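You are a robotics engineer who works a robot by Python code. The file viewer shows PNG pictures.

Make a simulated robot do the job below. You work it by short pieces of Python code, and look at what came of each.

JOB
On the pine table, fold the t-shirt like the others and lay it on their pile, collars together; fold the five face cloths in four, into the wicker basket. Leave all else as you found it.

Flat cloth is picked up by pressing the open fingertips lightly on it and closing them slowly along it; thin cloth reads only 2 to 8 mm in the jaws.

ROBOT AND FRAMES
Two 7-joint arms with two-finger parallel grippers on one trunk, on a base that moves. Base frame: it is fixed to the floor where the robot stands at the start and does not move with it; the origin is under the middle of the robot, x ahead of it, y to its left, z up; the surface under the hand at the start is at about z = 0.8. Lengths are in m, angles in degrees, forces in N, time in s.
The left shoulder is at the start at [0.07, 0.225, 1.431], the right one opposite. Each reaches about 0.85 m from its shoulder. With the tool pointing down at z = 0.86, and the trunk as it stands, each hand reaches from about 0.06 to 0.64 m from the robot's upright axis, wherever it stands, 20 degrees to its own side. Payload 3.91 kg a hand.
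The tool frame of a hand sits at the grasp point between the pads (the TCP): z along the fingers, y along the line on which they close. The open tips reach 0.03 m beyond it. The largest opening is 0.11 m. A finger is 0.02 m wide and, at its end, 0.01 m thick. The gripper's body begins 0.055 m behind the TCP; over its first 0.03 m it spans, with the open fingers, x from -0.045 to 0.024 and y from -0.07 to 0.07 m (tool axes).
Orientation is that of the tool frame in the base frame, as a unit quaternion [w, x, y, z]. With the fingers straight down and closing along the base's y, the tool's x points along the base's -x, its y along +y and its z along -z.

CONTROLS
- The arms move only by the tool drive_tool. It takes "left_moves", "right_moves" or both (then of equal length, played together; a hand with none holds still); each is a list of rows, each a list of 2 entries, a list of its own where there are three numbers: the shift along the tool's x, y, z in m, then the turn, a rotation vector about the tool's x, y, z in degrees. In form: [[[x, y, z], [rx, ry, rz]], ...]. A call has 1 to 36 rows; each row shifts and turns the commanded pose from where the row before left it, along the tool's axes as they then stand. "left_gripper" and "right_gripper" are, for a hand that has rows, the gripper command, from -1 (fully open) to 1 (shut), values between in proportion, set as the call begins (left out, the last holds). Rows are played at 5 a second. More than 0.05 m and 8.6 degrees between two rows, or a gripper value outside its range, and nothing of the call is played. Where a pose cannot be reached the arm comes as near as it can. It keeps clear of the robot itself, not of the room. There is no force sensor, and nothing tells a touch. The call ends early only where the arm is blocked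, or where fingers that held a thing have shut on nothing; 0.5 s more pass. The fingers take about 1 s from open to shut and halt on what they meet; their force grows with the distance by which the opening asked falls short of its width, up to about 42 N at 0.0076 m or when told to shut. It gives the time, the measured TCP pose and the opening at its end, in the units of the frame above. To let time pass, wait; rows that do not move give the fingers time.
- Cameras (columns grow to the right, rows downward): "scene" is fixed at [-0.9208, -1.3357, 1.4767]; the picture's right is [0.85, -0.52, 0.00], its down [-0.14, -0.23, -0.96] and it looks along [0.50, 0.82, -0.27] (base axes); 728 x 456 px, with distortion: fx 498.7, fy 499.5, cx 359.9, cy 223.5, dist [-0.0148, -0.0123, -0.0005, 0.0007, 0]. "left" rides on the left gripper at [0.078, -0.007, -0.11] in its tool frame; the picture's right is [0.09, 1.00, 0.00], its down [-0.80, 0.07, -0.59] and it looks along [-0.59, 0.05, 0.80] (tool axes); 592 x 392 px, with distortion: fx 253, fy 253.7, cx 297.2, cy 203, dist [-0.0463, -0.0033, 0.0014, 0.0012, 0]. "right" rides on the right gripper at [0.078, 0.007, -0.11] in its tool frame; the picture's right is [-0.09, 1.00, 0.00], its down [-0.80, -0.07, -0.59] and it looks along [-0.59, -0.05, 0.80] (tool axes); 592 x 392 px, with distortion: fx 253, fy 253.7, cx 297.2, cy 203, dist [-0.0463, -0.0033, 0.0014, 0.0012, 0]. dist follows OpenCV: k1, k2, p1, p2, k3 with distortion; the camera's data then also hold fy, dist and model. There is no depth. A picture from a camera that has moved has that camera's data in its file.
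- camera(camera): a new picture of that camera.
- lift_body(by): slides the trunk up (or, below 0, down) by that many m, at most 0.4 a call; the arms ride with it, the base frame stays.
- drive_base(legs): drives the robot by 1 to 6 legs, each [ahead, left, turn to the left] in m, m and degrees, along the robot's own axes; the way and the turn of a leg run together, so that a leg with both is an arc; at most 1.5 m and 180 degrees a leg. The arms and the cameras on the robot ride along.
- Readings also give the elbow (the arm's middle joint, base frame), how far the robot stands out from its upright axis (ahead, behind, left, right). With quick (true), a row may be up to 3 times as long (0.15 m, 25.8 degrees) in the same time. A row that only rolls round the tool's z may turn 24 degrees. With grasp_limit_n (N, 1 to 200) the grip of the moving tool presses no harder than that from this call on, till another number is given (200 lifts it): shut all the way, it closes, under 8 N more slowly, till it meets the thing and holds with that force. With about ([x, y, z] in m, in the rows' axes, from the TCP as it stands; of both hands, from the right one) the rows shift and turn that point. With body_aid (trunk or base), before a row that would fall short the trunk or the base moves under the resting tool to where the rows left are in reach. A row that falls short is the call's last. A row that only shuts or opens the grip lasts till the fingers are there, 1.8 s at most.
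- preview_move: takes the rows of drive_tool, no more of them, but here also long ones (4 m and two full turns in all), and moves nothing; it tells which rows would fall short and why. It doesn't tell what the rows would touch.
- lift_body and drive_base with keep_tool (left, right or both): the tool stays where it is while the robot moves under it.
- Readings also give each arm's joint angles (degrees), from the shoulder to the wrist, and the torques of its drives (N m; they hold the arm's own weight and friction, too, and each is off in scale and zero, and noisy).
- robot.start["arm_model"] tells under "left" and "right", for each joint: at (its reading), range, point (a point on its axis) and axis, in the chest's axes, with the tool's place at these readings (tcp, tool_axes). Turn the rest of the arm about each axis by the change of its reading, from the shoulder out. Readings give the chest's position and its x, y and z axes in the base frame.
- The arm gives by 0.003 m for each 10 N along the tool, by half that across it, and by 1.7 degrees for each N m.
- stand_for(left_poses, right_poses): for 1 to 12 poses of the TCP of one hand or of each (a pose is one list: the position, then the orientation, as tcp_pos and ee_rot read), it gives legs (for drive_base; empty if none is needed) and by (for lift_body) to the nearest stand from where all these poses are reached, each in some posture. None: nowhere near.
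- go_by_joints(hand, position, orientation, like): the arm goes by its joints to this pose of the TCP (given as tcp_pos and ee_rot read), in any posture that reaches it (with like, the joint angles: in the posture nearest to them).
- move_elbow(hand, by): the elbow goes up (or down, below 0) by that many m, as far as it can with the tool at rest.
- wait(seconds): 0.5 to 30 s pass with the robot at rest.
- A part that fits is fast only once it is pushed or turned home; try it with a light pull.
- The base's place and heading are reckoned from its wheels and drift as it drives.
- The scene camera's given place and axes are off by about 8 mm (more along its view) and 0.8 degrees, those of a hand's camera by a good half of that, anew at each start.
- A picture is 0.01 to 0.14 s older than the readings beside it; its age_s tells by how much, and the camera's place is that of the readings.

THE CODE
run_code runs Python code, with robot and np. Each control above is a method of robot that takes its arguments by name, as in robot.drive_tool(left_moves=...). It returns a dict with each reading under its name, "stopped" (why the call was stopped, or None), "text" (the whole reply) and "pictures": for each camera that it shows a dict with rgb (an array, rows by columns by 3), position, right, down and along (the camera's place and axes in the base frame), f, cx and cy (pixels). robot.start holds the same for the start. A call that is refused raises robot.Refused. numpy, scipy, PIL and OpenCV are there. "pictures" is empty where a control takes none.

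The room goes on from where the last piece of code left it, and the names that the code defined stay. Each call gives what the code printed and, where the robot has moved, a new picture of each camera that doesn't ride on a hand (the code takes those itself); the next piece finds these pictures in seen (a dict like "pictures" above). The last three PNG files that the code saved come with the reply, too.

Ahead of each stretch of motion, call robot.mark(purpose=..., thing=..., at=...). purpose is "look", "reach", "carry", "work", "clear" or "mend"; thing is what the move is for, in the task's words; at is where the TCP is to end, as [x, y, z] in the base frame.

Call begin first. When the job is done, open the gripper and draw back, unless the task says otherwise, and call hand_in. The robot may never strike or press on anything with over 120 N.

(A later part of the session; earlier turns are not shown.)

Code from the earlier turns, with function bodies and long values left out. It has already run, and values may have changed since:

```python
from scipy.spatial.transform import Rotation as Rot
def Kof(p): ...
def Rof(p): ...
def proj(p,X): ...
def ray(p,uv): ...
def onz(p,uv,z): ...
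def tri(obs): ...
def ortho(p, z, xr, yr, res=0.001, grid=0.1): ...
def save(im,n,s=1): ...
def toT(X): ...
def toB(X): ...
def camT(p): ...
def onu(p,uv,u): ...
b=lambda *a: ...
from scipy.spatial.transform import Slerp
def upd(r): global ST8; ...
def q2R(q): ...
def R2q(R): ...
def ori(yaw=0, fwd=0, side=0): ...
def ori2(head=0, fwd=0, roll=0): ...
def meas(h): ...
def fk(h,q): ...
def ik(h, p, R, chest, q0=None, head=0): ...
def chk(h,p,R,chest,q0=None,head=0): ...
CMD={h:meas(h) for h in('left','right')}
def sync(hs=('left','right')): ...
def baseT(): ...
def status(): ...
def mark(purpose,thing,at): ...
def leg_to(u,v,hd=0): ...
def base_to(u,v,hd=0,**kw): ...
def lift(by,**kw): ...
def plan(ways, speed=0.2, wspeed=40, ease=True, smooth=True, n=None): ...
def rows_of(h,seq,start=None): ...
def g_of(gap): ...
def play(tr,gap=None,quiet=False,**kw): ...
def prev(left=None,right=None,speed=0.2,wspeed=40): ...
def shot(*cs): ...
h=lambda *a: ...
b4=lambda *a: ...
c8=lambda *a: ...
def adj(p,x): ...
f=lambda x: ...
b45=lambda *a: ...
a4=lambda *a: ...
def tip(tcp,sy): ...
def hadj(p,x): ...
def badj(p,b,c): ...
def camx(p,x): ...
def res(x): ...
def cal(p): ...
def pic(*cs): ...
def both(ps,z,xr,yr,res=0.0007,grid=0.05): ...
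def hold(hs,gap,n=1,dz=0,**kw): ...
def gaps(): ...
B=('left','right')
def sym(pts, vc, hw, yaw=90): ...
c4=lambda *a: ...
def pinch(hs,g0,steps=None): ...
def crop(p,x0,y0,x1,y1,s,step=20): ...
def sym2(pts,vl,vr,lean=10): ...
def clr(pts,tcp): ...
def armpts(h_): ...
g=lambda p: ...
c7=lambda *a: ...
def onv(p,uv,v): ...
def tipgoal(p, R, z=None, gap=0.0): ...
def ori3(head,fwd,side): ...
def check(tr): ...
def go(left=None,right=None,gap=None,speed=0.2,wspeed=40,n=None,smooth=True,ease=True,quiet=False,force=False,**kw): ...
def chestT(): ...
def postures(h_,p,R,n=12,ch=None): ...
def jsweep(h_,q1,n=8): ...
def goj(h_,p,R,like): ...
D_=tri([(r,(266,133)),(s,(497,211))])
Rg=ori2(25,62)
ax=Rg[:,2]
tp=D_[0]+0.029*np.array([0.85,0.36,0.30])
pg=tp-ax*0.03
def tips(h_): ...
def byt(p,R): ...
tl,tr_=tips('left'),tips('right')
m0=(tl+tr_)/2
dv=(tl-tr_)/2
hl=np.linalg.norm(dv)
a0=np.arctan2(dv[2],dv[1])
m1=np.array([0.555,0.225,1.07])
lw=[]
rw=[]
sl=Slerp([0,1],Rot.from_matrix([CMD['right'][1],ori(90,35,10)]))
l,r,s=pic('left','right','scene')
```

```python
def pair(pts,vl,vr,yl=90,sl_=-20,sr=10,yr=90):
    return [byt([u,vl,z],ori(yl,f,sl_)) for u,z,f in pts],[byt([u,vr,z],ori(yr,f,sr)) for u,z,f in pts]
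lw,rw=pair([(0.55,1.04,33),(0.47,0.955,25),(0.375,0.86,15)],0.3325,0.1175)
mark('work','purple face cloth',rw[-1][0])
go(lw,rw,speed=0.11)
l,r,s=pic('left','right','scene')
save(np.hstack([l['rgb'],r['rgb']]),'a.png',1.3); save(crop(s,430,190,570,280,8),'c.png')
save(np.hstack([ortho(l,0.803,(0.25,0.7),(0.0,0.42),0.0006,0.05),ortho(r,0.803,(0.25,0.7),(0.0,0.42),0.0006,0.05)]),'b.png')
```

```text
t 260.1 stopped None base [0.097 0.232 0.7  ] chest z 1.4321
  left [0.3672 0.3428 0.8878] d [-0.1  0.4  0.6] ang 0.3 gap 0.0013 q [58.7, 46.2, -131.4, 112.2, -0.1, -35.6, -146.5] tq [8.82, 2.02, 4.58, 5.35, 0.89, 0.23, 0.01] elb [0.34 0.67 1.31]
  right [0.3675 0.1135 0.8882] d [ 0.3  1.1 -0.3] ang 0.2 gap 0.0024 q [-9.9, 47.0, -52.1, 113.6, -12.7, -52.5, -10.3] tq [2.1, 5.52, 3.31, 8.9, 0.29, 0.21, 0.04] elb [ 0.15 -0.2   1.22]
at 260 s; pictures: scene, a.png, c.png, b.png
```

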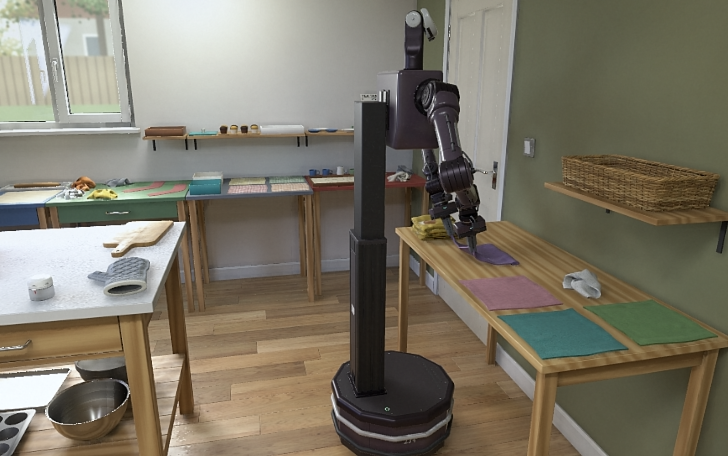

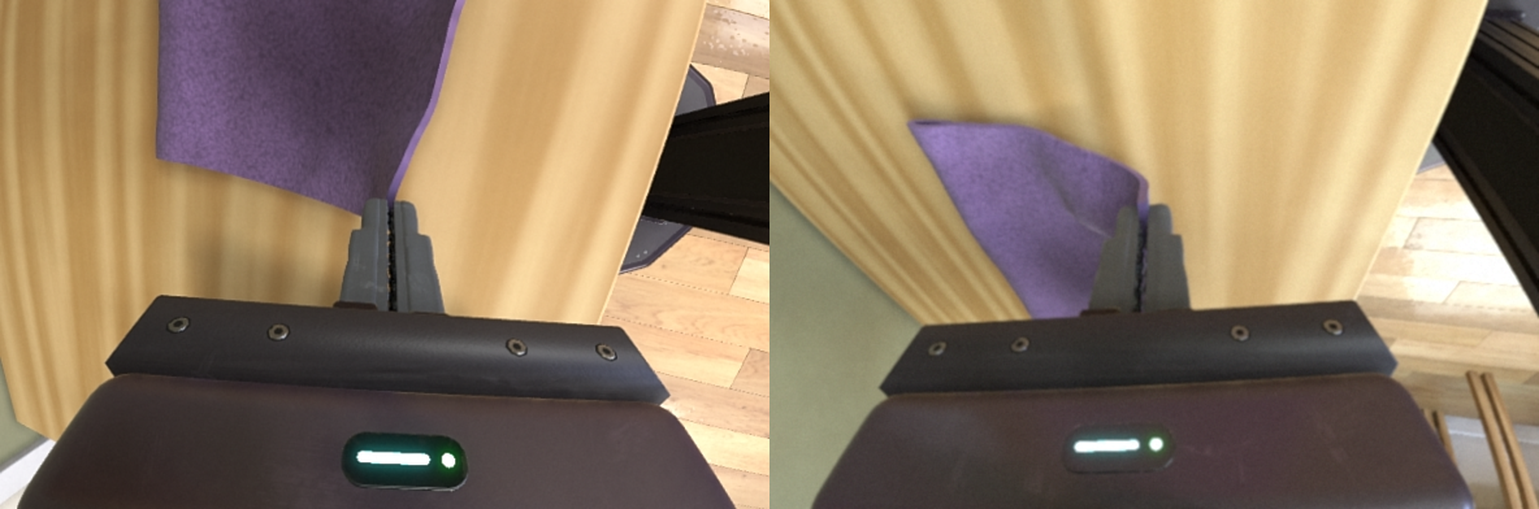

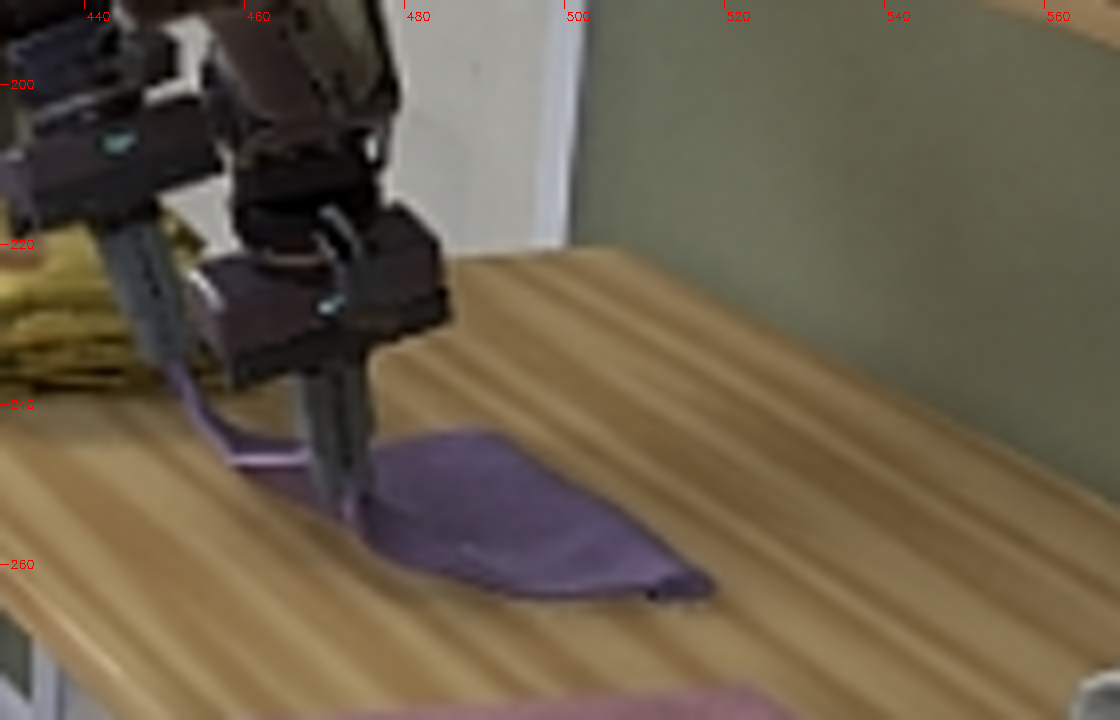

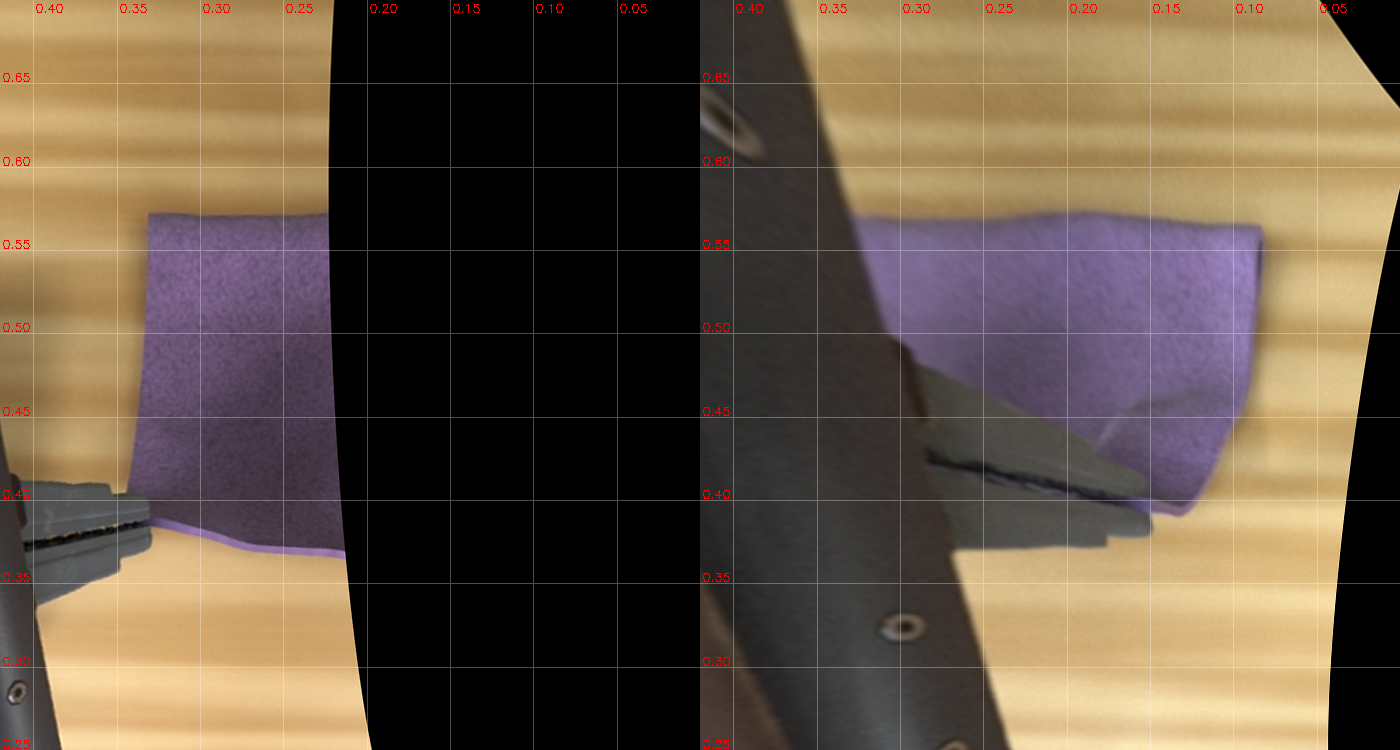

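```python
save(np.hstack([crop(r,90,70,230,190,6),crop(s,490,240,530,276,20,10)]),'a.png')
```

```text
at 260 s; pictures: a.png
```

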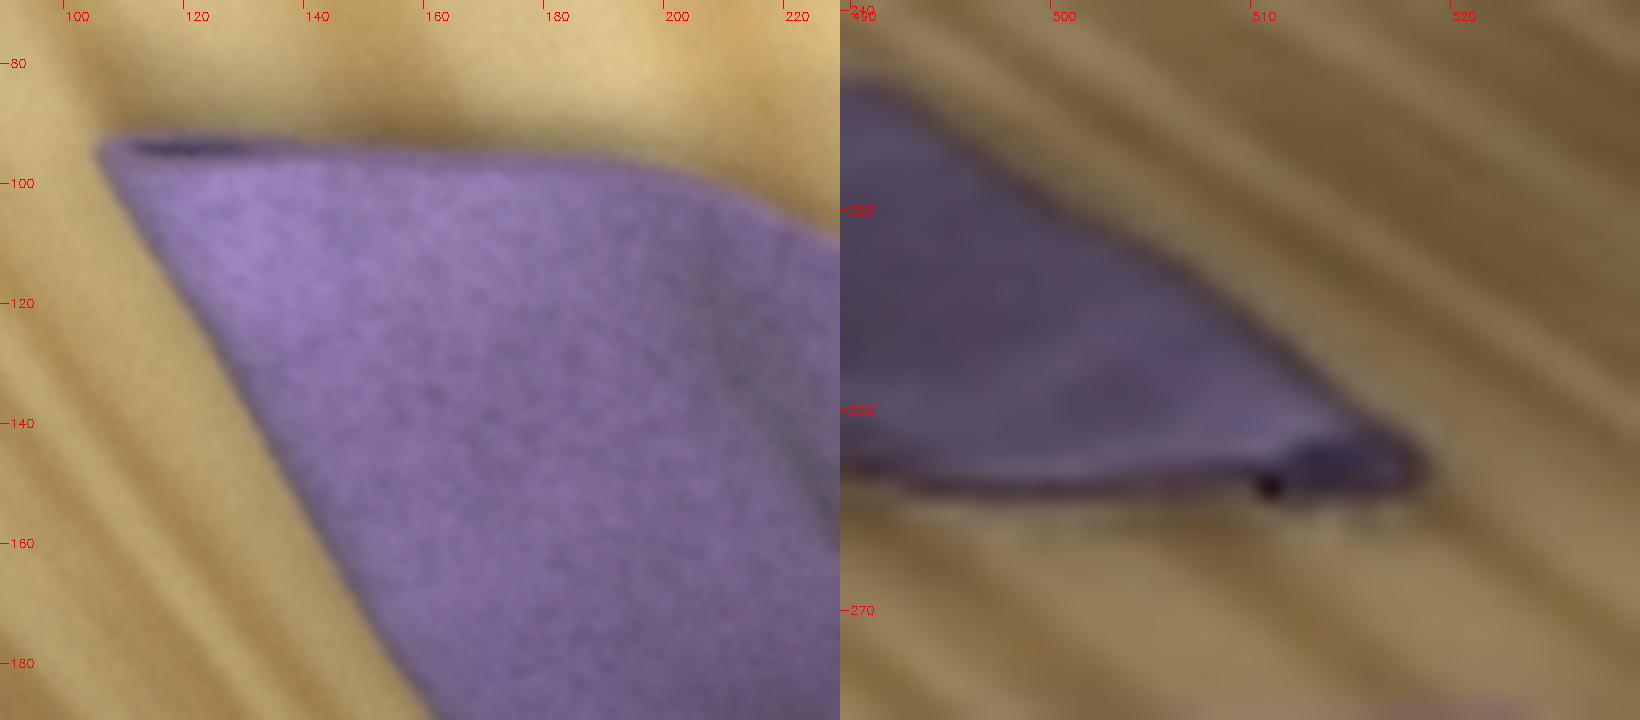

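```python
mark('mend','purple face cloth',[0.335,0.11,0.89])
lw,rw=pair([(0.42,0.95,15),(0.475,1.025,15),(0.44,1.012,10),(0.39,0.965,8),(0.345,0.90,5),(0.32,0.86,5)],0.332,0.11)
go(lw,rw,speed=0.11)
l,r,s=pic('left','right','scene')
save(np.hstack([l['rgb'],r['rgb']]),'a.png',1.3); save(crop(s,430,190,570,280,8),'c.png')
save(np.hstack([ortho(l,0.803,(0.25,0.7),(0.0,0.42),0.0006,0.05),ortho(r,0.803,(0.25,0.7),(0.0,0.42),0.0006,0.05)]),'b.png')
```

```text
t 264.9 stopped None base [0.097 0.232 0.7  ] chest z 1.4312
  left [0.3173 0.3427 0.8887] d [-0.1  0.5  0.6] ang 0.4 gap 0.0013 q [55.7, 48.7, -127.3, 114.9, -11.5, -32.6, -143.4] tq [8.5, 2.53, 4.46, 5.98, 0.45, 0.36, 0.03] elb [0.33 0.68 1.3 ]
  right [0.318  0.1059 0.8893] d [ 0.7  1.  -0.1] ang 0.5 gap 0.0024 q [13.3, 54.8, -76.0, 115.8, -31.8, -48.0, 21.9] tq [3.65, 6.8, 4.13, 7.93, 0.09, 0.25, 0.07] elb [ 0.22 -0.22  1.25]
at 265 s; pictures: scene, a.png, c.png, b.png
```

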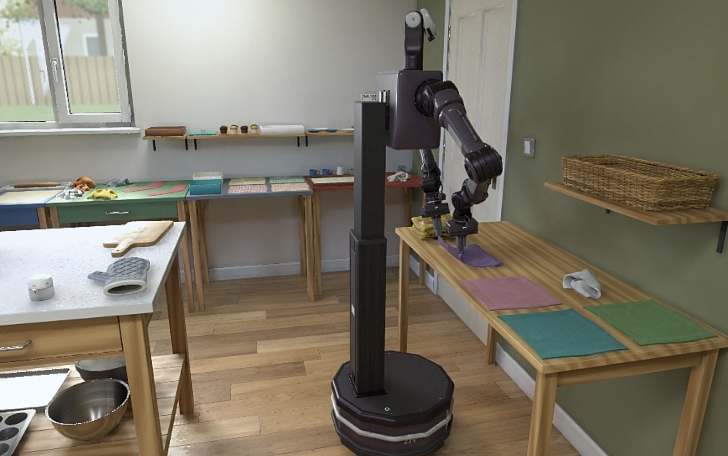

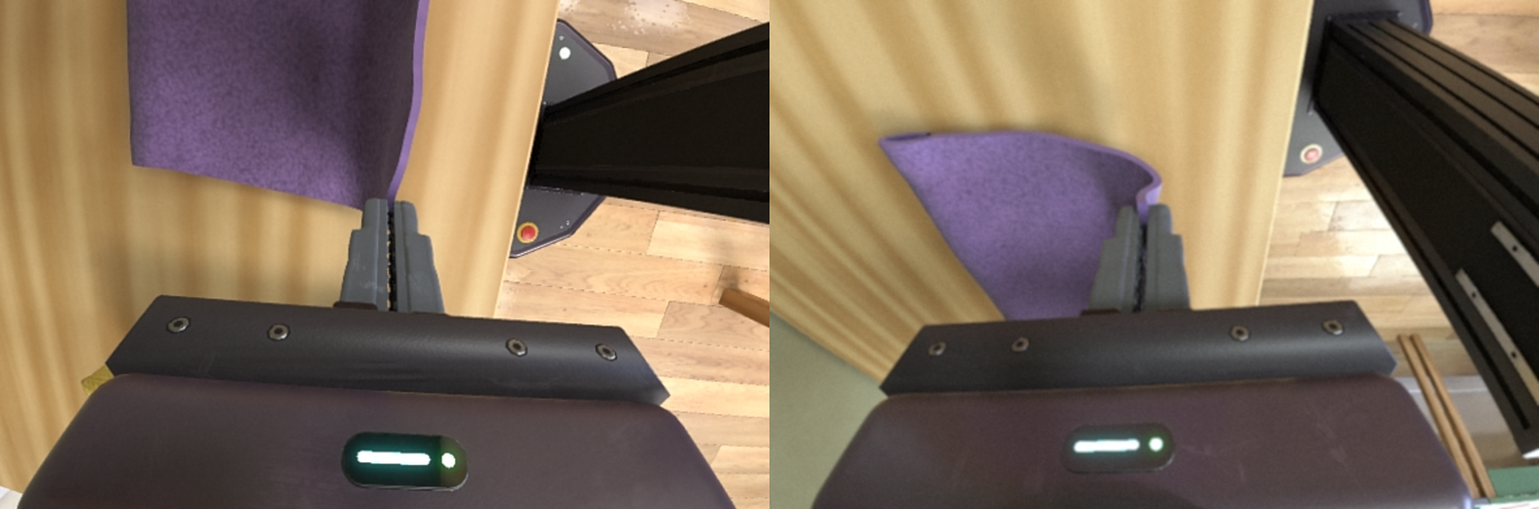

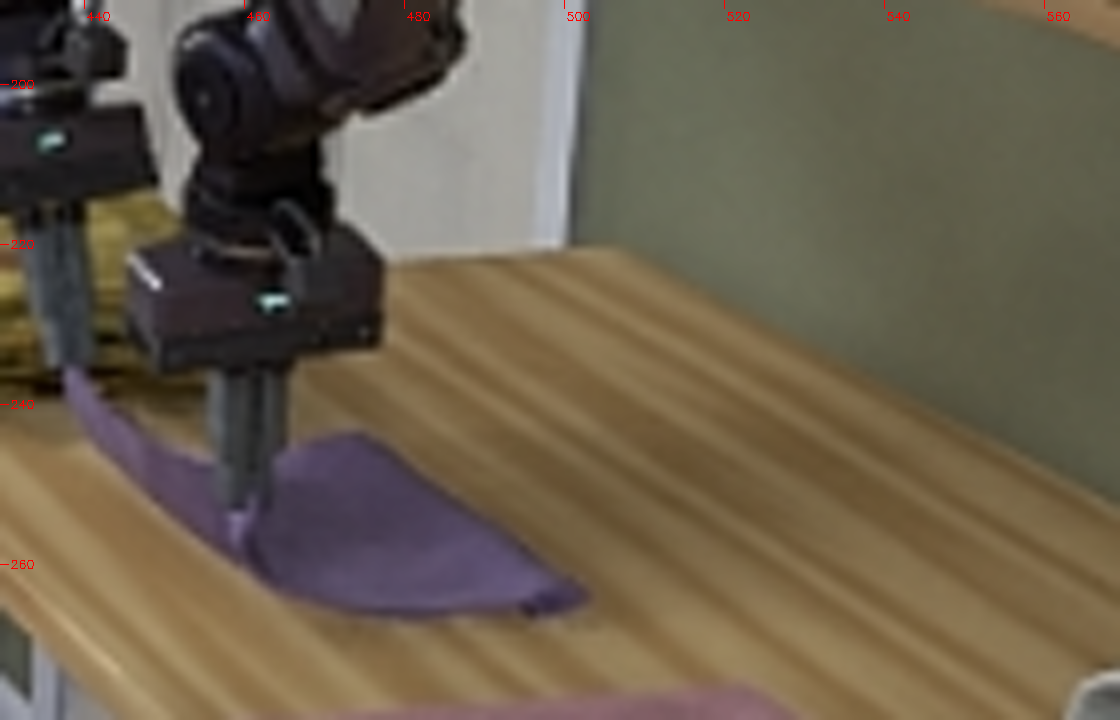

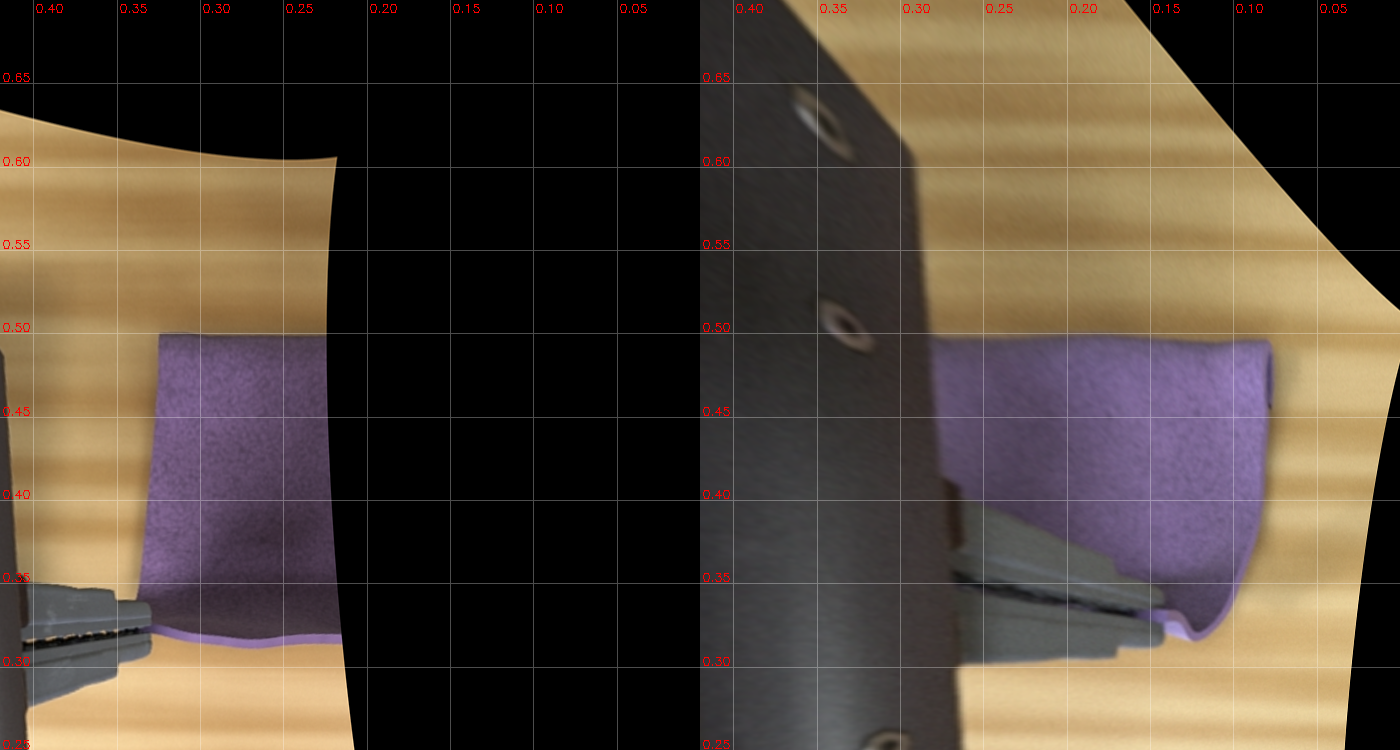

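```python
mark('mend','purple face cloth',[0.52,0.11,0.89])
lw,rw=pair([(0.35,0.96,8),(0.355,1.06,12)],0.332,0.11)
go(lw,rw,speed=0.11)
l,r,s=pic('left','right','scene')
save(np.hstack([l['rgb'],r['rgb']]),'a.png',1.3); save(crop(s,410,160,550,280,8),'c.png')
lw,rw=pair([(0.385,1.035,10),(0.44,0.985,8),(0.495,0.915,5),(0.52,0.87,3)],0.332,0.11)
prev(lw,rw)
```

```text
Traceback (most recent call last):
  File "code83", line 4, in <module>
    go(lw,rw,speed=0.11)
    ~~^^^^^^^^^^^^^^^^^^
  File "code63", line 13, in go
    if not ok and not force: raise RuntimeError('preview: '+t)
                             ^^^^^^^^^^^^^^^^^^^^^^^^^^^^^^^^^
RuntimeError: preview: left hand would fall short: row 9 (row 9: joint 4 at its end (1 is at the shoulder); short by 0.009 m and 0.0 degrees; the last pose is in reach with the trunk moved by -0.35 m; with body_aid the robot looks for a place from which the rows are in reach)
right hand would fall short: row 9, 10 (row 9: joint 4, 5 at its end (1 is at the shoulder); short by 0.008 m and 0.0 degrees; the last pose is in reach with the trunk moved by -0.35 m; with body_aid the robot looks for a place from which the rows are in reach)
at 265 s; pictures: scene
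```

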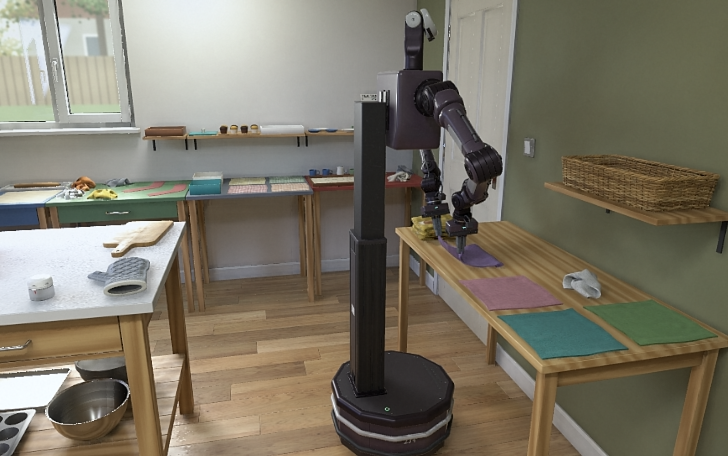

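```python
for u0,f in((0.39,12),(0.40,18),(0.41,20),(0.385,5)):
    lw,rw=pair([(u0-0.02,0.96,8),(u0,1.057,f),(u0+0.025,1.035,f),(u0+0.08,0.985,10),(u0+0.13,0.915,8),(u0+0.15,0.875,8)],0.335,0.113)
    print(u0,f); prev(lw,rw)
```

```text
0.39 12
14 rows; every row is in reach
0.4 18
14 rows; every row is in reach
0.41 20
14 rows; every row is in reach
0.385 5
14 rows; every row is in reach
at 265 s; pictures: scene
```

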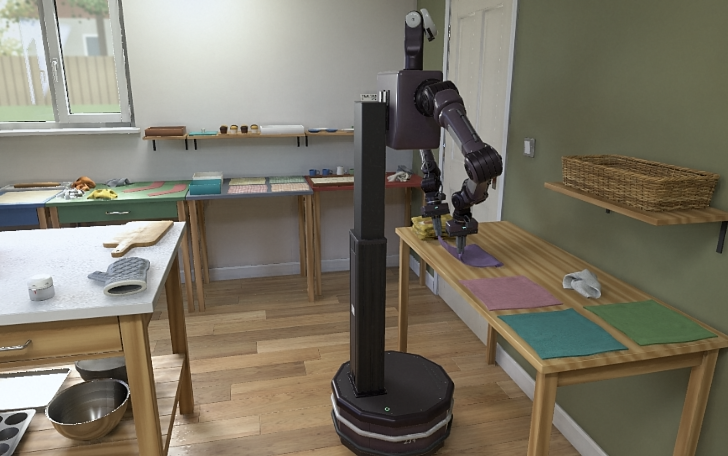

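```python
lw,rw=pair([(0.36,0.96,6),(0.385,1.06,6)],0.335,0.113)
go(lw,rw,speed=0.11)
l,r,s=pic('left','right','scene')
save(np.hstack([l['rgb'],r['rgb']]),'a.png',1.3); save(crop(s,410,160,550,280,8),'c.png'); print(clr(*armpts('right')))
```

```text
t 267.4 stopped None base [0.097 0.232 0.7  ] chest z 1.4313
  left [0.3824 0.346  1.0884] d [0.5 0.8 0.4] ang 0.5 gap 0.0013 q [83.9, 60.7, -110.7, 140.4, -52.6, -21.4, -111.2] tq [9.41, 0.67, 6.46, 3.27, 0.79, 0.03, 0.03] elb [0.32 0.71 1.41]
  right [0.3823 0.1087 1.089 ] d [ 0.5  0.9 -0.4] ang 0.5 gap 0.0024 q [54.8, 55.0, -75.9, 139.8, -83.2, -28.7, 79.6] tq [6.46, 3.52, 6.89, 3.72, 0.48, 0.14, 0.0] elb [ 0.33 -0.22  1.33]
[0.257 0.26  0.245 0.225]
at 269 s; pictures: scene, a.png, c.png
```

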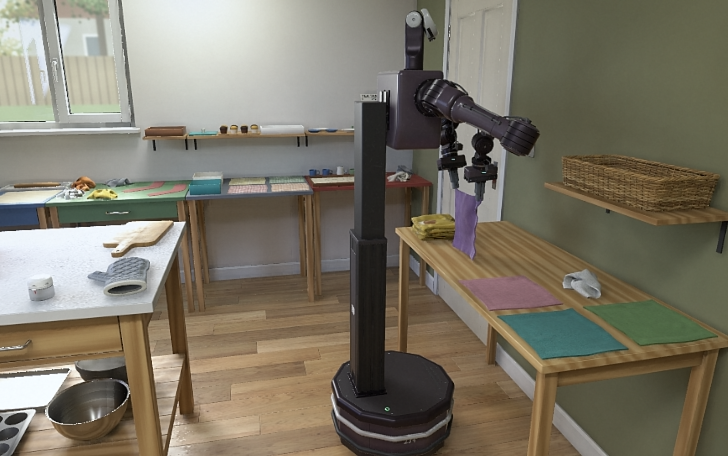

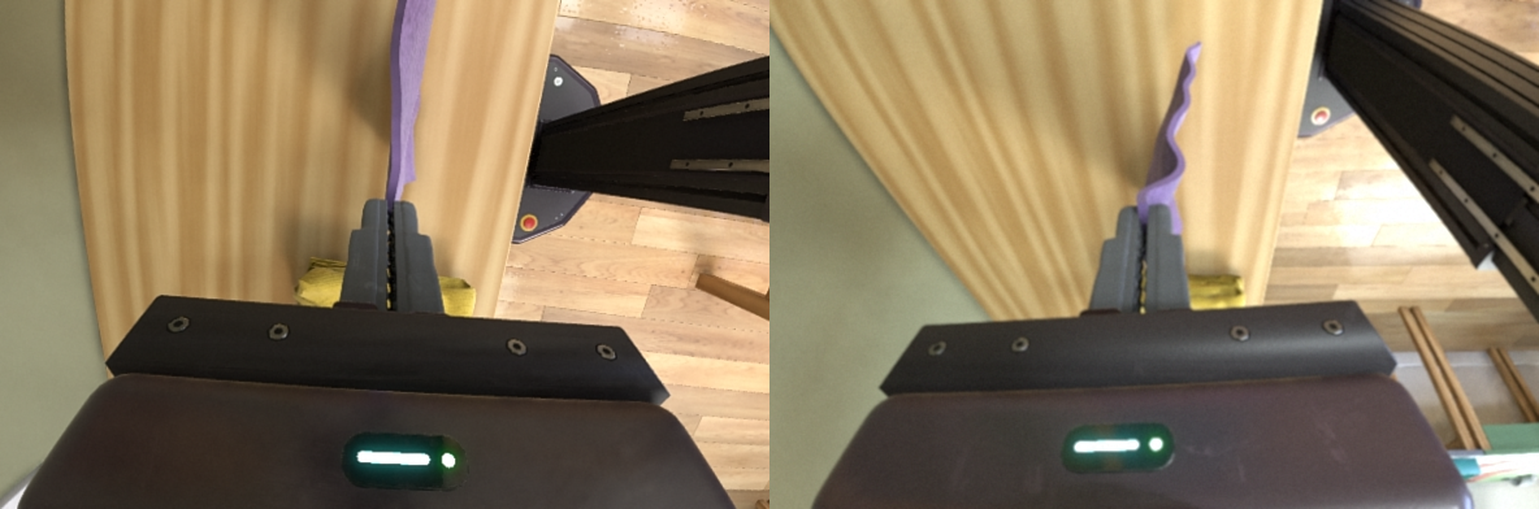

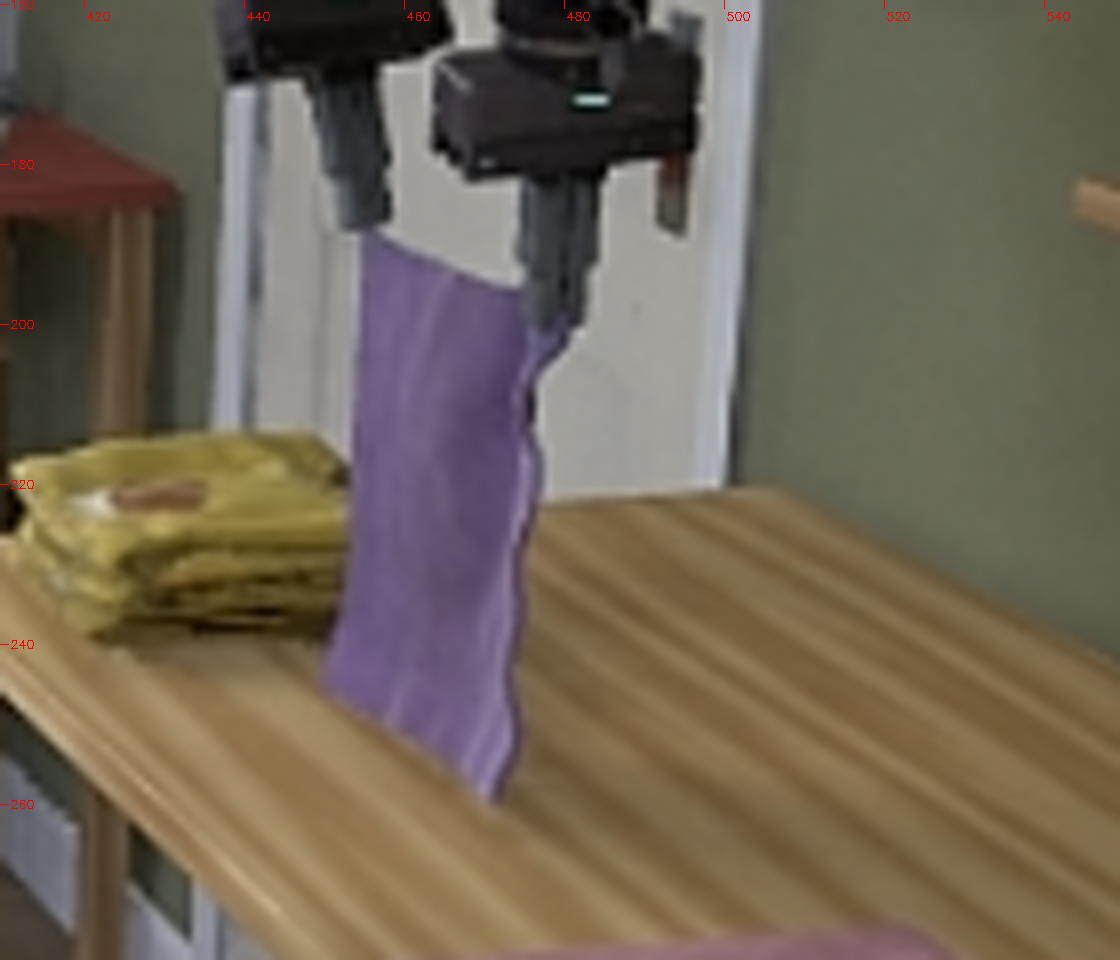

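```python
lw,rw=pair([(0.39,1.035,6),(0.435,0.99,6),(0.49,0.925,8),(0.52,0.88,10)],0.336,0.114)
go(lw,rw,speed=0.11)
l,r,s=pic('left','right','scene'); print(clr(*armpts('right')))
save(np.hstack([l['rgb'],r['rgb']]),'a.png',1.3); save(crop(s,430,190,570,280,8),'c.png')
save(np.hstack([ortho(l,0.803,(0.25,0.7),(0.0,0.42),0.0006,0.05),ortho(r,0.803,(0.25,0.7),(0.0,0.42),0.0006,0.05)]),'b.png')
```

```text
t 274.7 stopped None base [0.097 0.232 0.7  ] chest z 1.431
  left [0.5156 0.3457 0.9075] d [ 0.8 -0.4 -0.3] ang 0.6 gap 0.0013 q [66.8, 40.9, -116.1, 95.7, -27.3, -14.9, -135.3] tq [13.93, 1.53, 7.62, 3.13, 0.84, 0.23, 0.0] elb [0.38 0.65 1.33]
  right [0.5149 0.1099 0.9083] d [ 0.2  1.  -0.8] ang 0.2 gap 0.0024 q [48.2, 43.5, -88.7, 95.8, -46.1, -30.5, 37.0] tq [9.25, 3.79, 7.55, 5.14, 0.53, 0.05, 0.02] elb [ 0.35 -0.18  1.28]
[0.097 0.097 0.123 0.138]
at 275 s; pictures: scene, a.png, c.png, b.png
```

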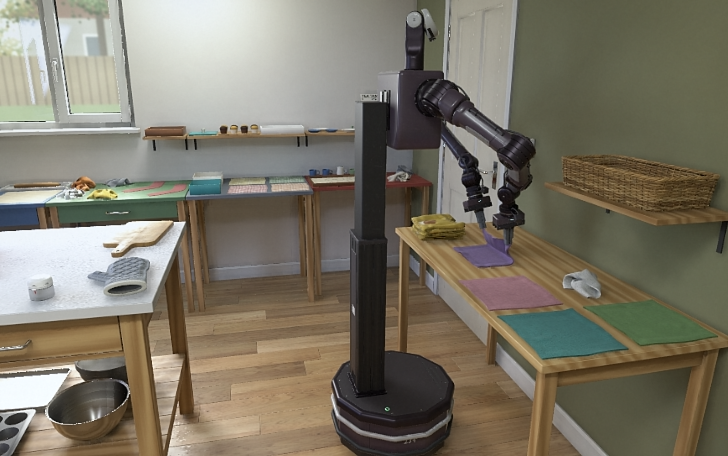

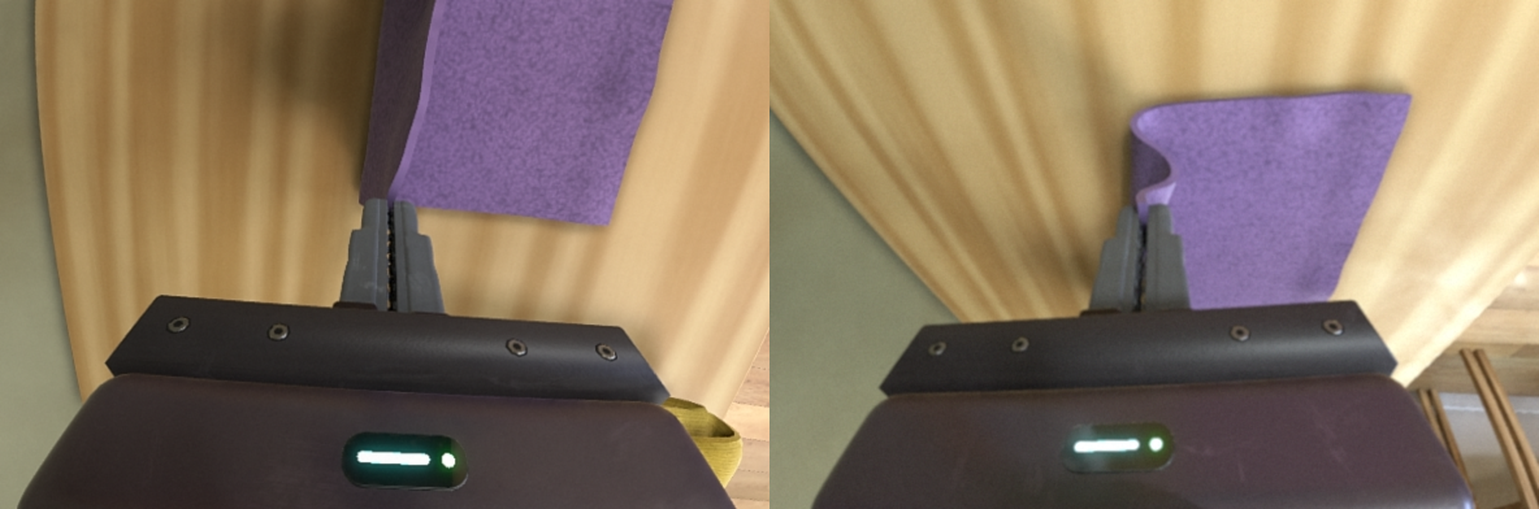

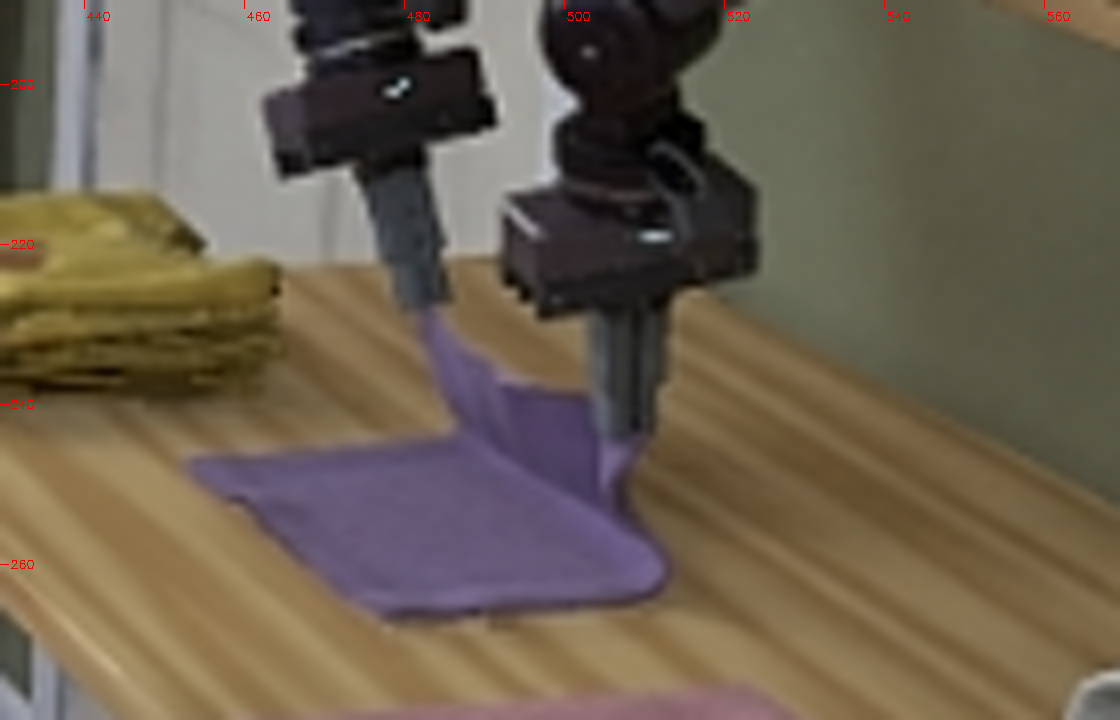

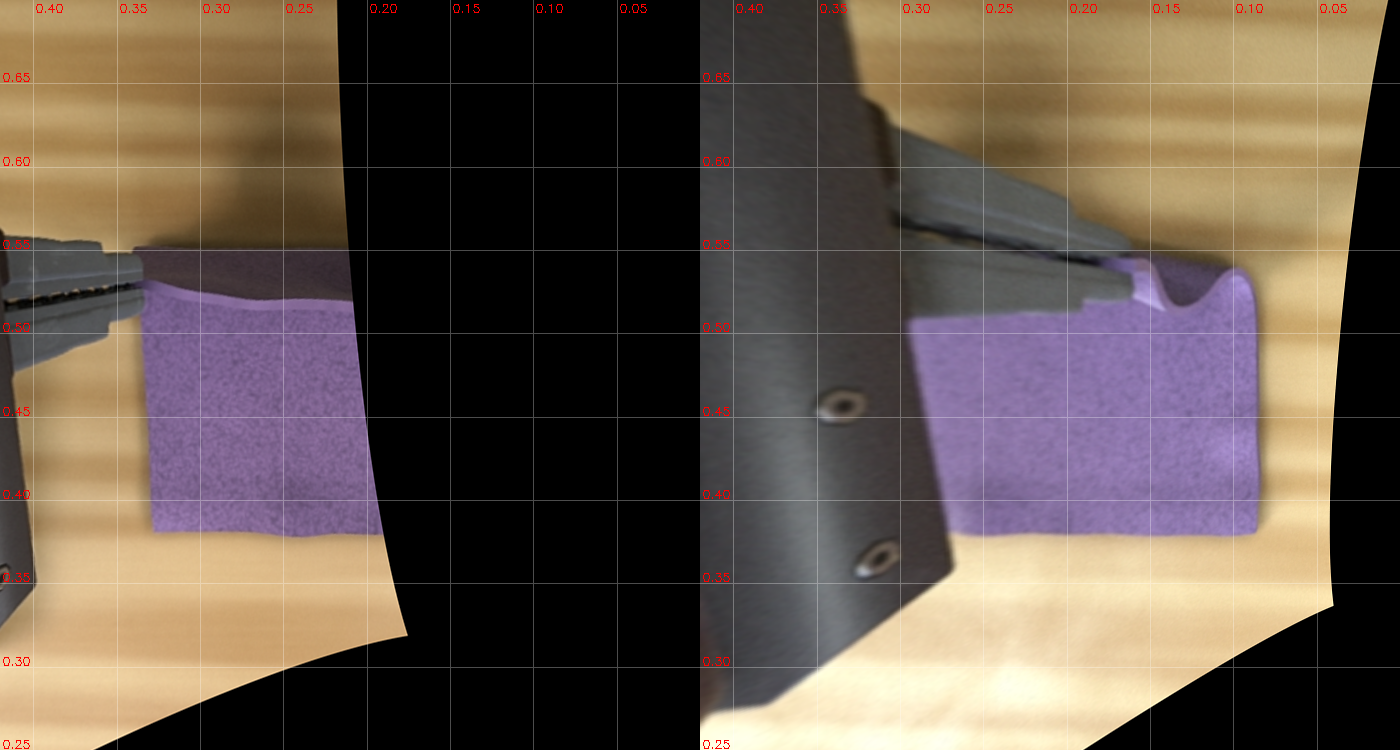

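```python
mark('work','purple face cloth',[0.375,0.097,0.845])
a,b_=pair([(0.47,0.872,22)],0.330,0.107); c,d=pair([(0.42,0.845,33),(0.394,0.821,38)],0.323,0.10)
go(a+c,b_+d,speed=0.09,wspeed=30)
l,r=pic('left','right')
im=np.hstack([ortho(l,0.806,(0.3,0.6),(0.0,0.42),0.0006,0.05),ortho(r,0.806,(0.3,0.6),(0.0,0.42),0.0006,0.05)])
save(im,'b.png'); save(np.hstack([l['rgb'],r['rgb']]),'a.png',1.3)
```

```text
t 277.0 stopped None base [0.097 0.232 0.7  ] chest z 1.4313
  left [0.3754 0.3319 0.8437] d [-0.1  0.8  0.5] ang 0.3 gap 0.0013 q [40.9, 33.1, -137.6, 95.1, 49.1, -43.9, -171.5] tq [7.45, 2.11, 3.31, 5.3, 1.25, 0.2, 0.04] elb [0.32 0.61 1.23]
  right [0.3753 0.0965 0.844 ] d [-0.3  0.6 -0.3] ang 0.2 gap 0.0024 q [31.3, 41.4, -124.8, 97.7, 49.5, -46.0, -7.9] tq [3.81, 4.17, 2.95, 6.68, 1.05, 0.19, 0.05] elb [ 0.29 -0.18  1.22]
at 277 s; pictures: scene, b.png, a.png
```

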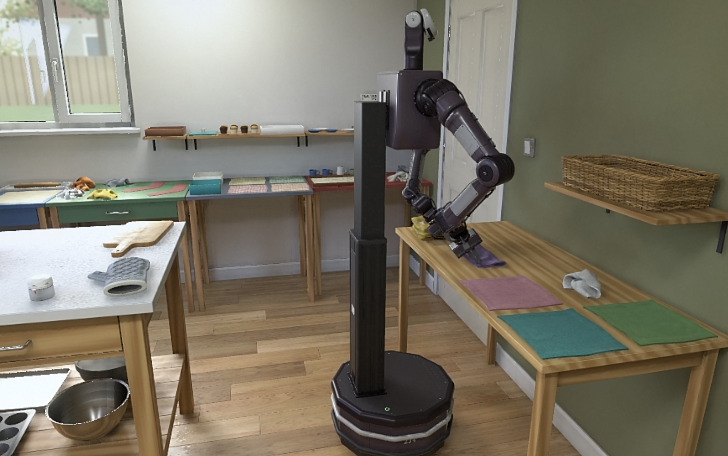

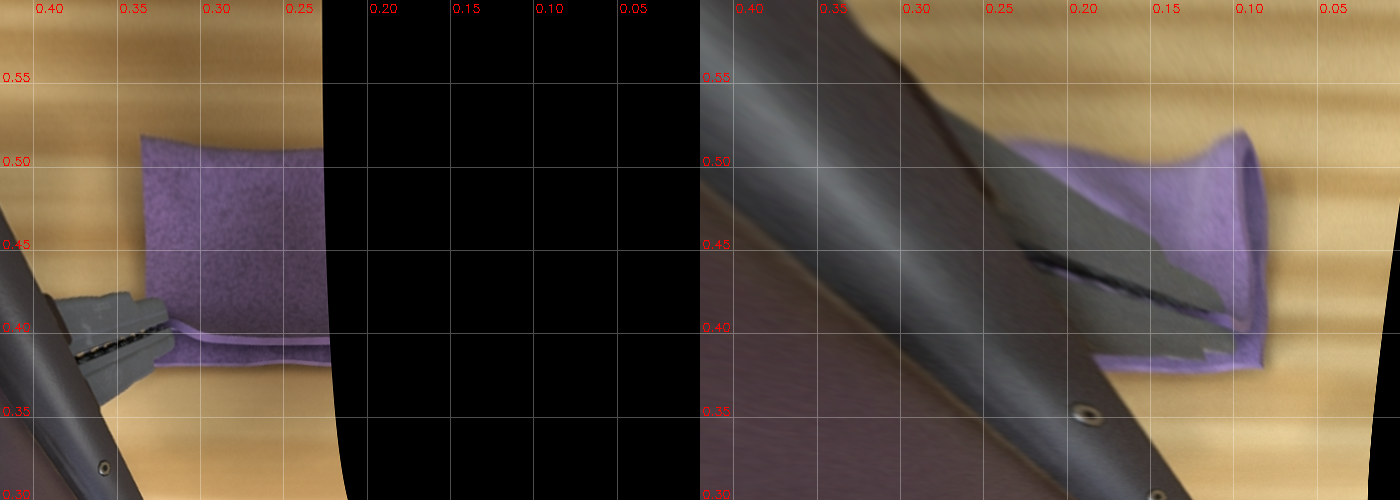

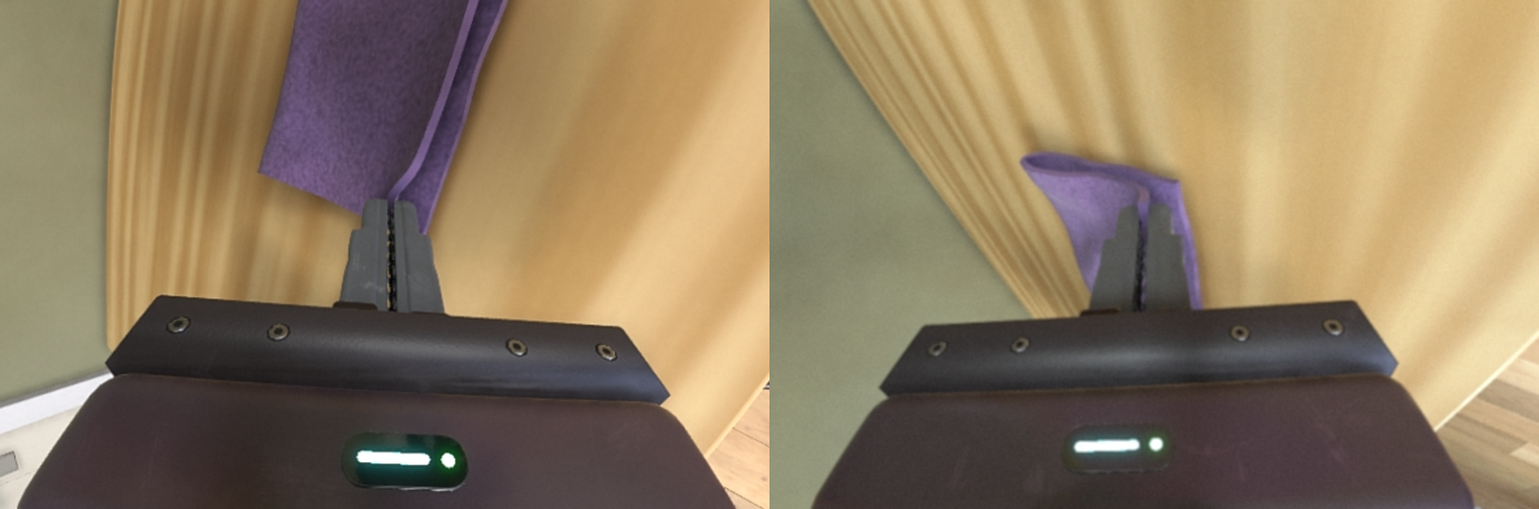

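```python
a,b_=pair([(0.388,0.819,36)],0.323,0.099)
go(a,b_,n=1,quiet=True)
mark('clear','purple face cloth',[0.42,0.207,0.95])
hold(B,0.026,dz=0.002)
a,b_=pair([(0.365,0.84,32),(0.355,0.875,22)],0.326,0.099)
lw=a+[([0.37,0.40,0.96],ori(120,10,-10)),([0.38,0.46,1.0],ori(140,10,-5))]
rw=b_+[([0.39,0.16,0.945],ori(45,5,3)),([0.425,0.207,0.94],ori(0,0,0))]
prev(lw,rw)
go(lw,rw,gap=None,speed=0.13,wspeed=45)
l,r,s=pic('left','right','scene')
save(r['rgb'],'a.png',2); save(ortho(r,0.806,(0.3,0.6),(0.0,0.42),0.0004,0.05),'b.png')
```

```text
15 rows; every row is in reach
t 282.9 stopped None base [0.097 0.232 0.7  ] chest z 1.4313
  left [0.3804 0.4604 1.0002] d [0.4 0.4 0.2] ang 0.6 gap 0.0264 q [65.7, 73.0, -109.9, 131.8, -46.8, -36.4, -87.2] tq [8.46, 3.03, 6.01, 4.62, 0.37, -0.1, 0.04] elb [0.25 0.74 1.38]
  right [0.4255 0.2069 0.9398] d [ 0.5 -0.1 -0.2] ang 0.3 gap 0.0255 q [42.7, 21.2, -79.7, 94.6, -83.3, -44.1, 157.5] tq [8.6, -2.71, 7.0, 5.86, -0.02, 0.03, 0.05] elb [ 0.37 -0.08  1.22]
at 283 s; pictures: scene, a.png, b.png
```

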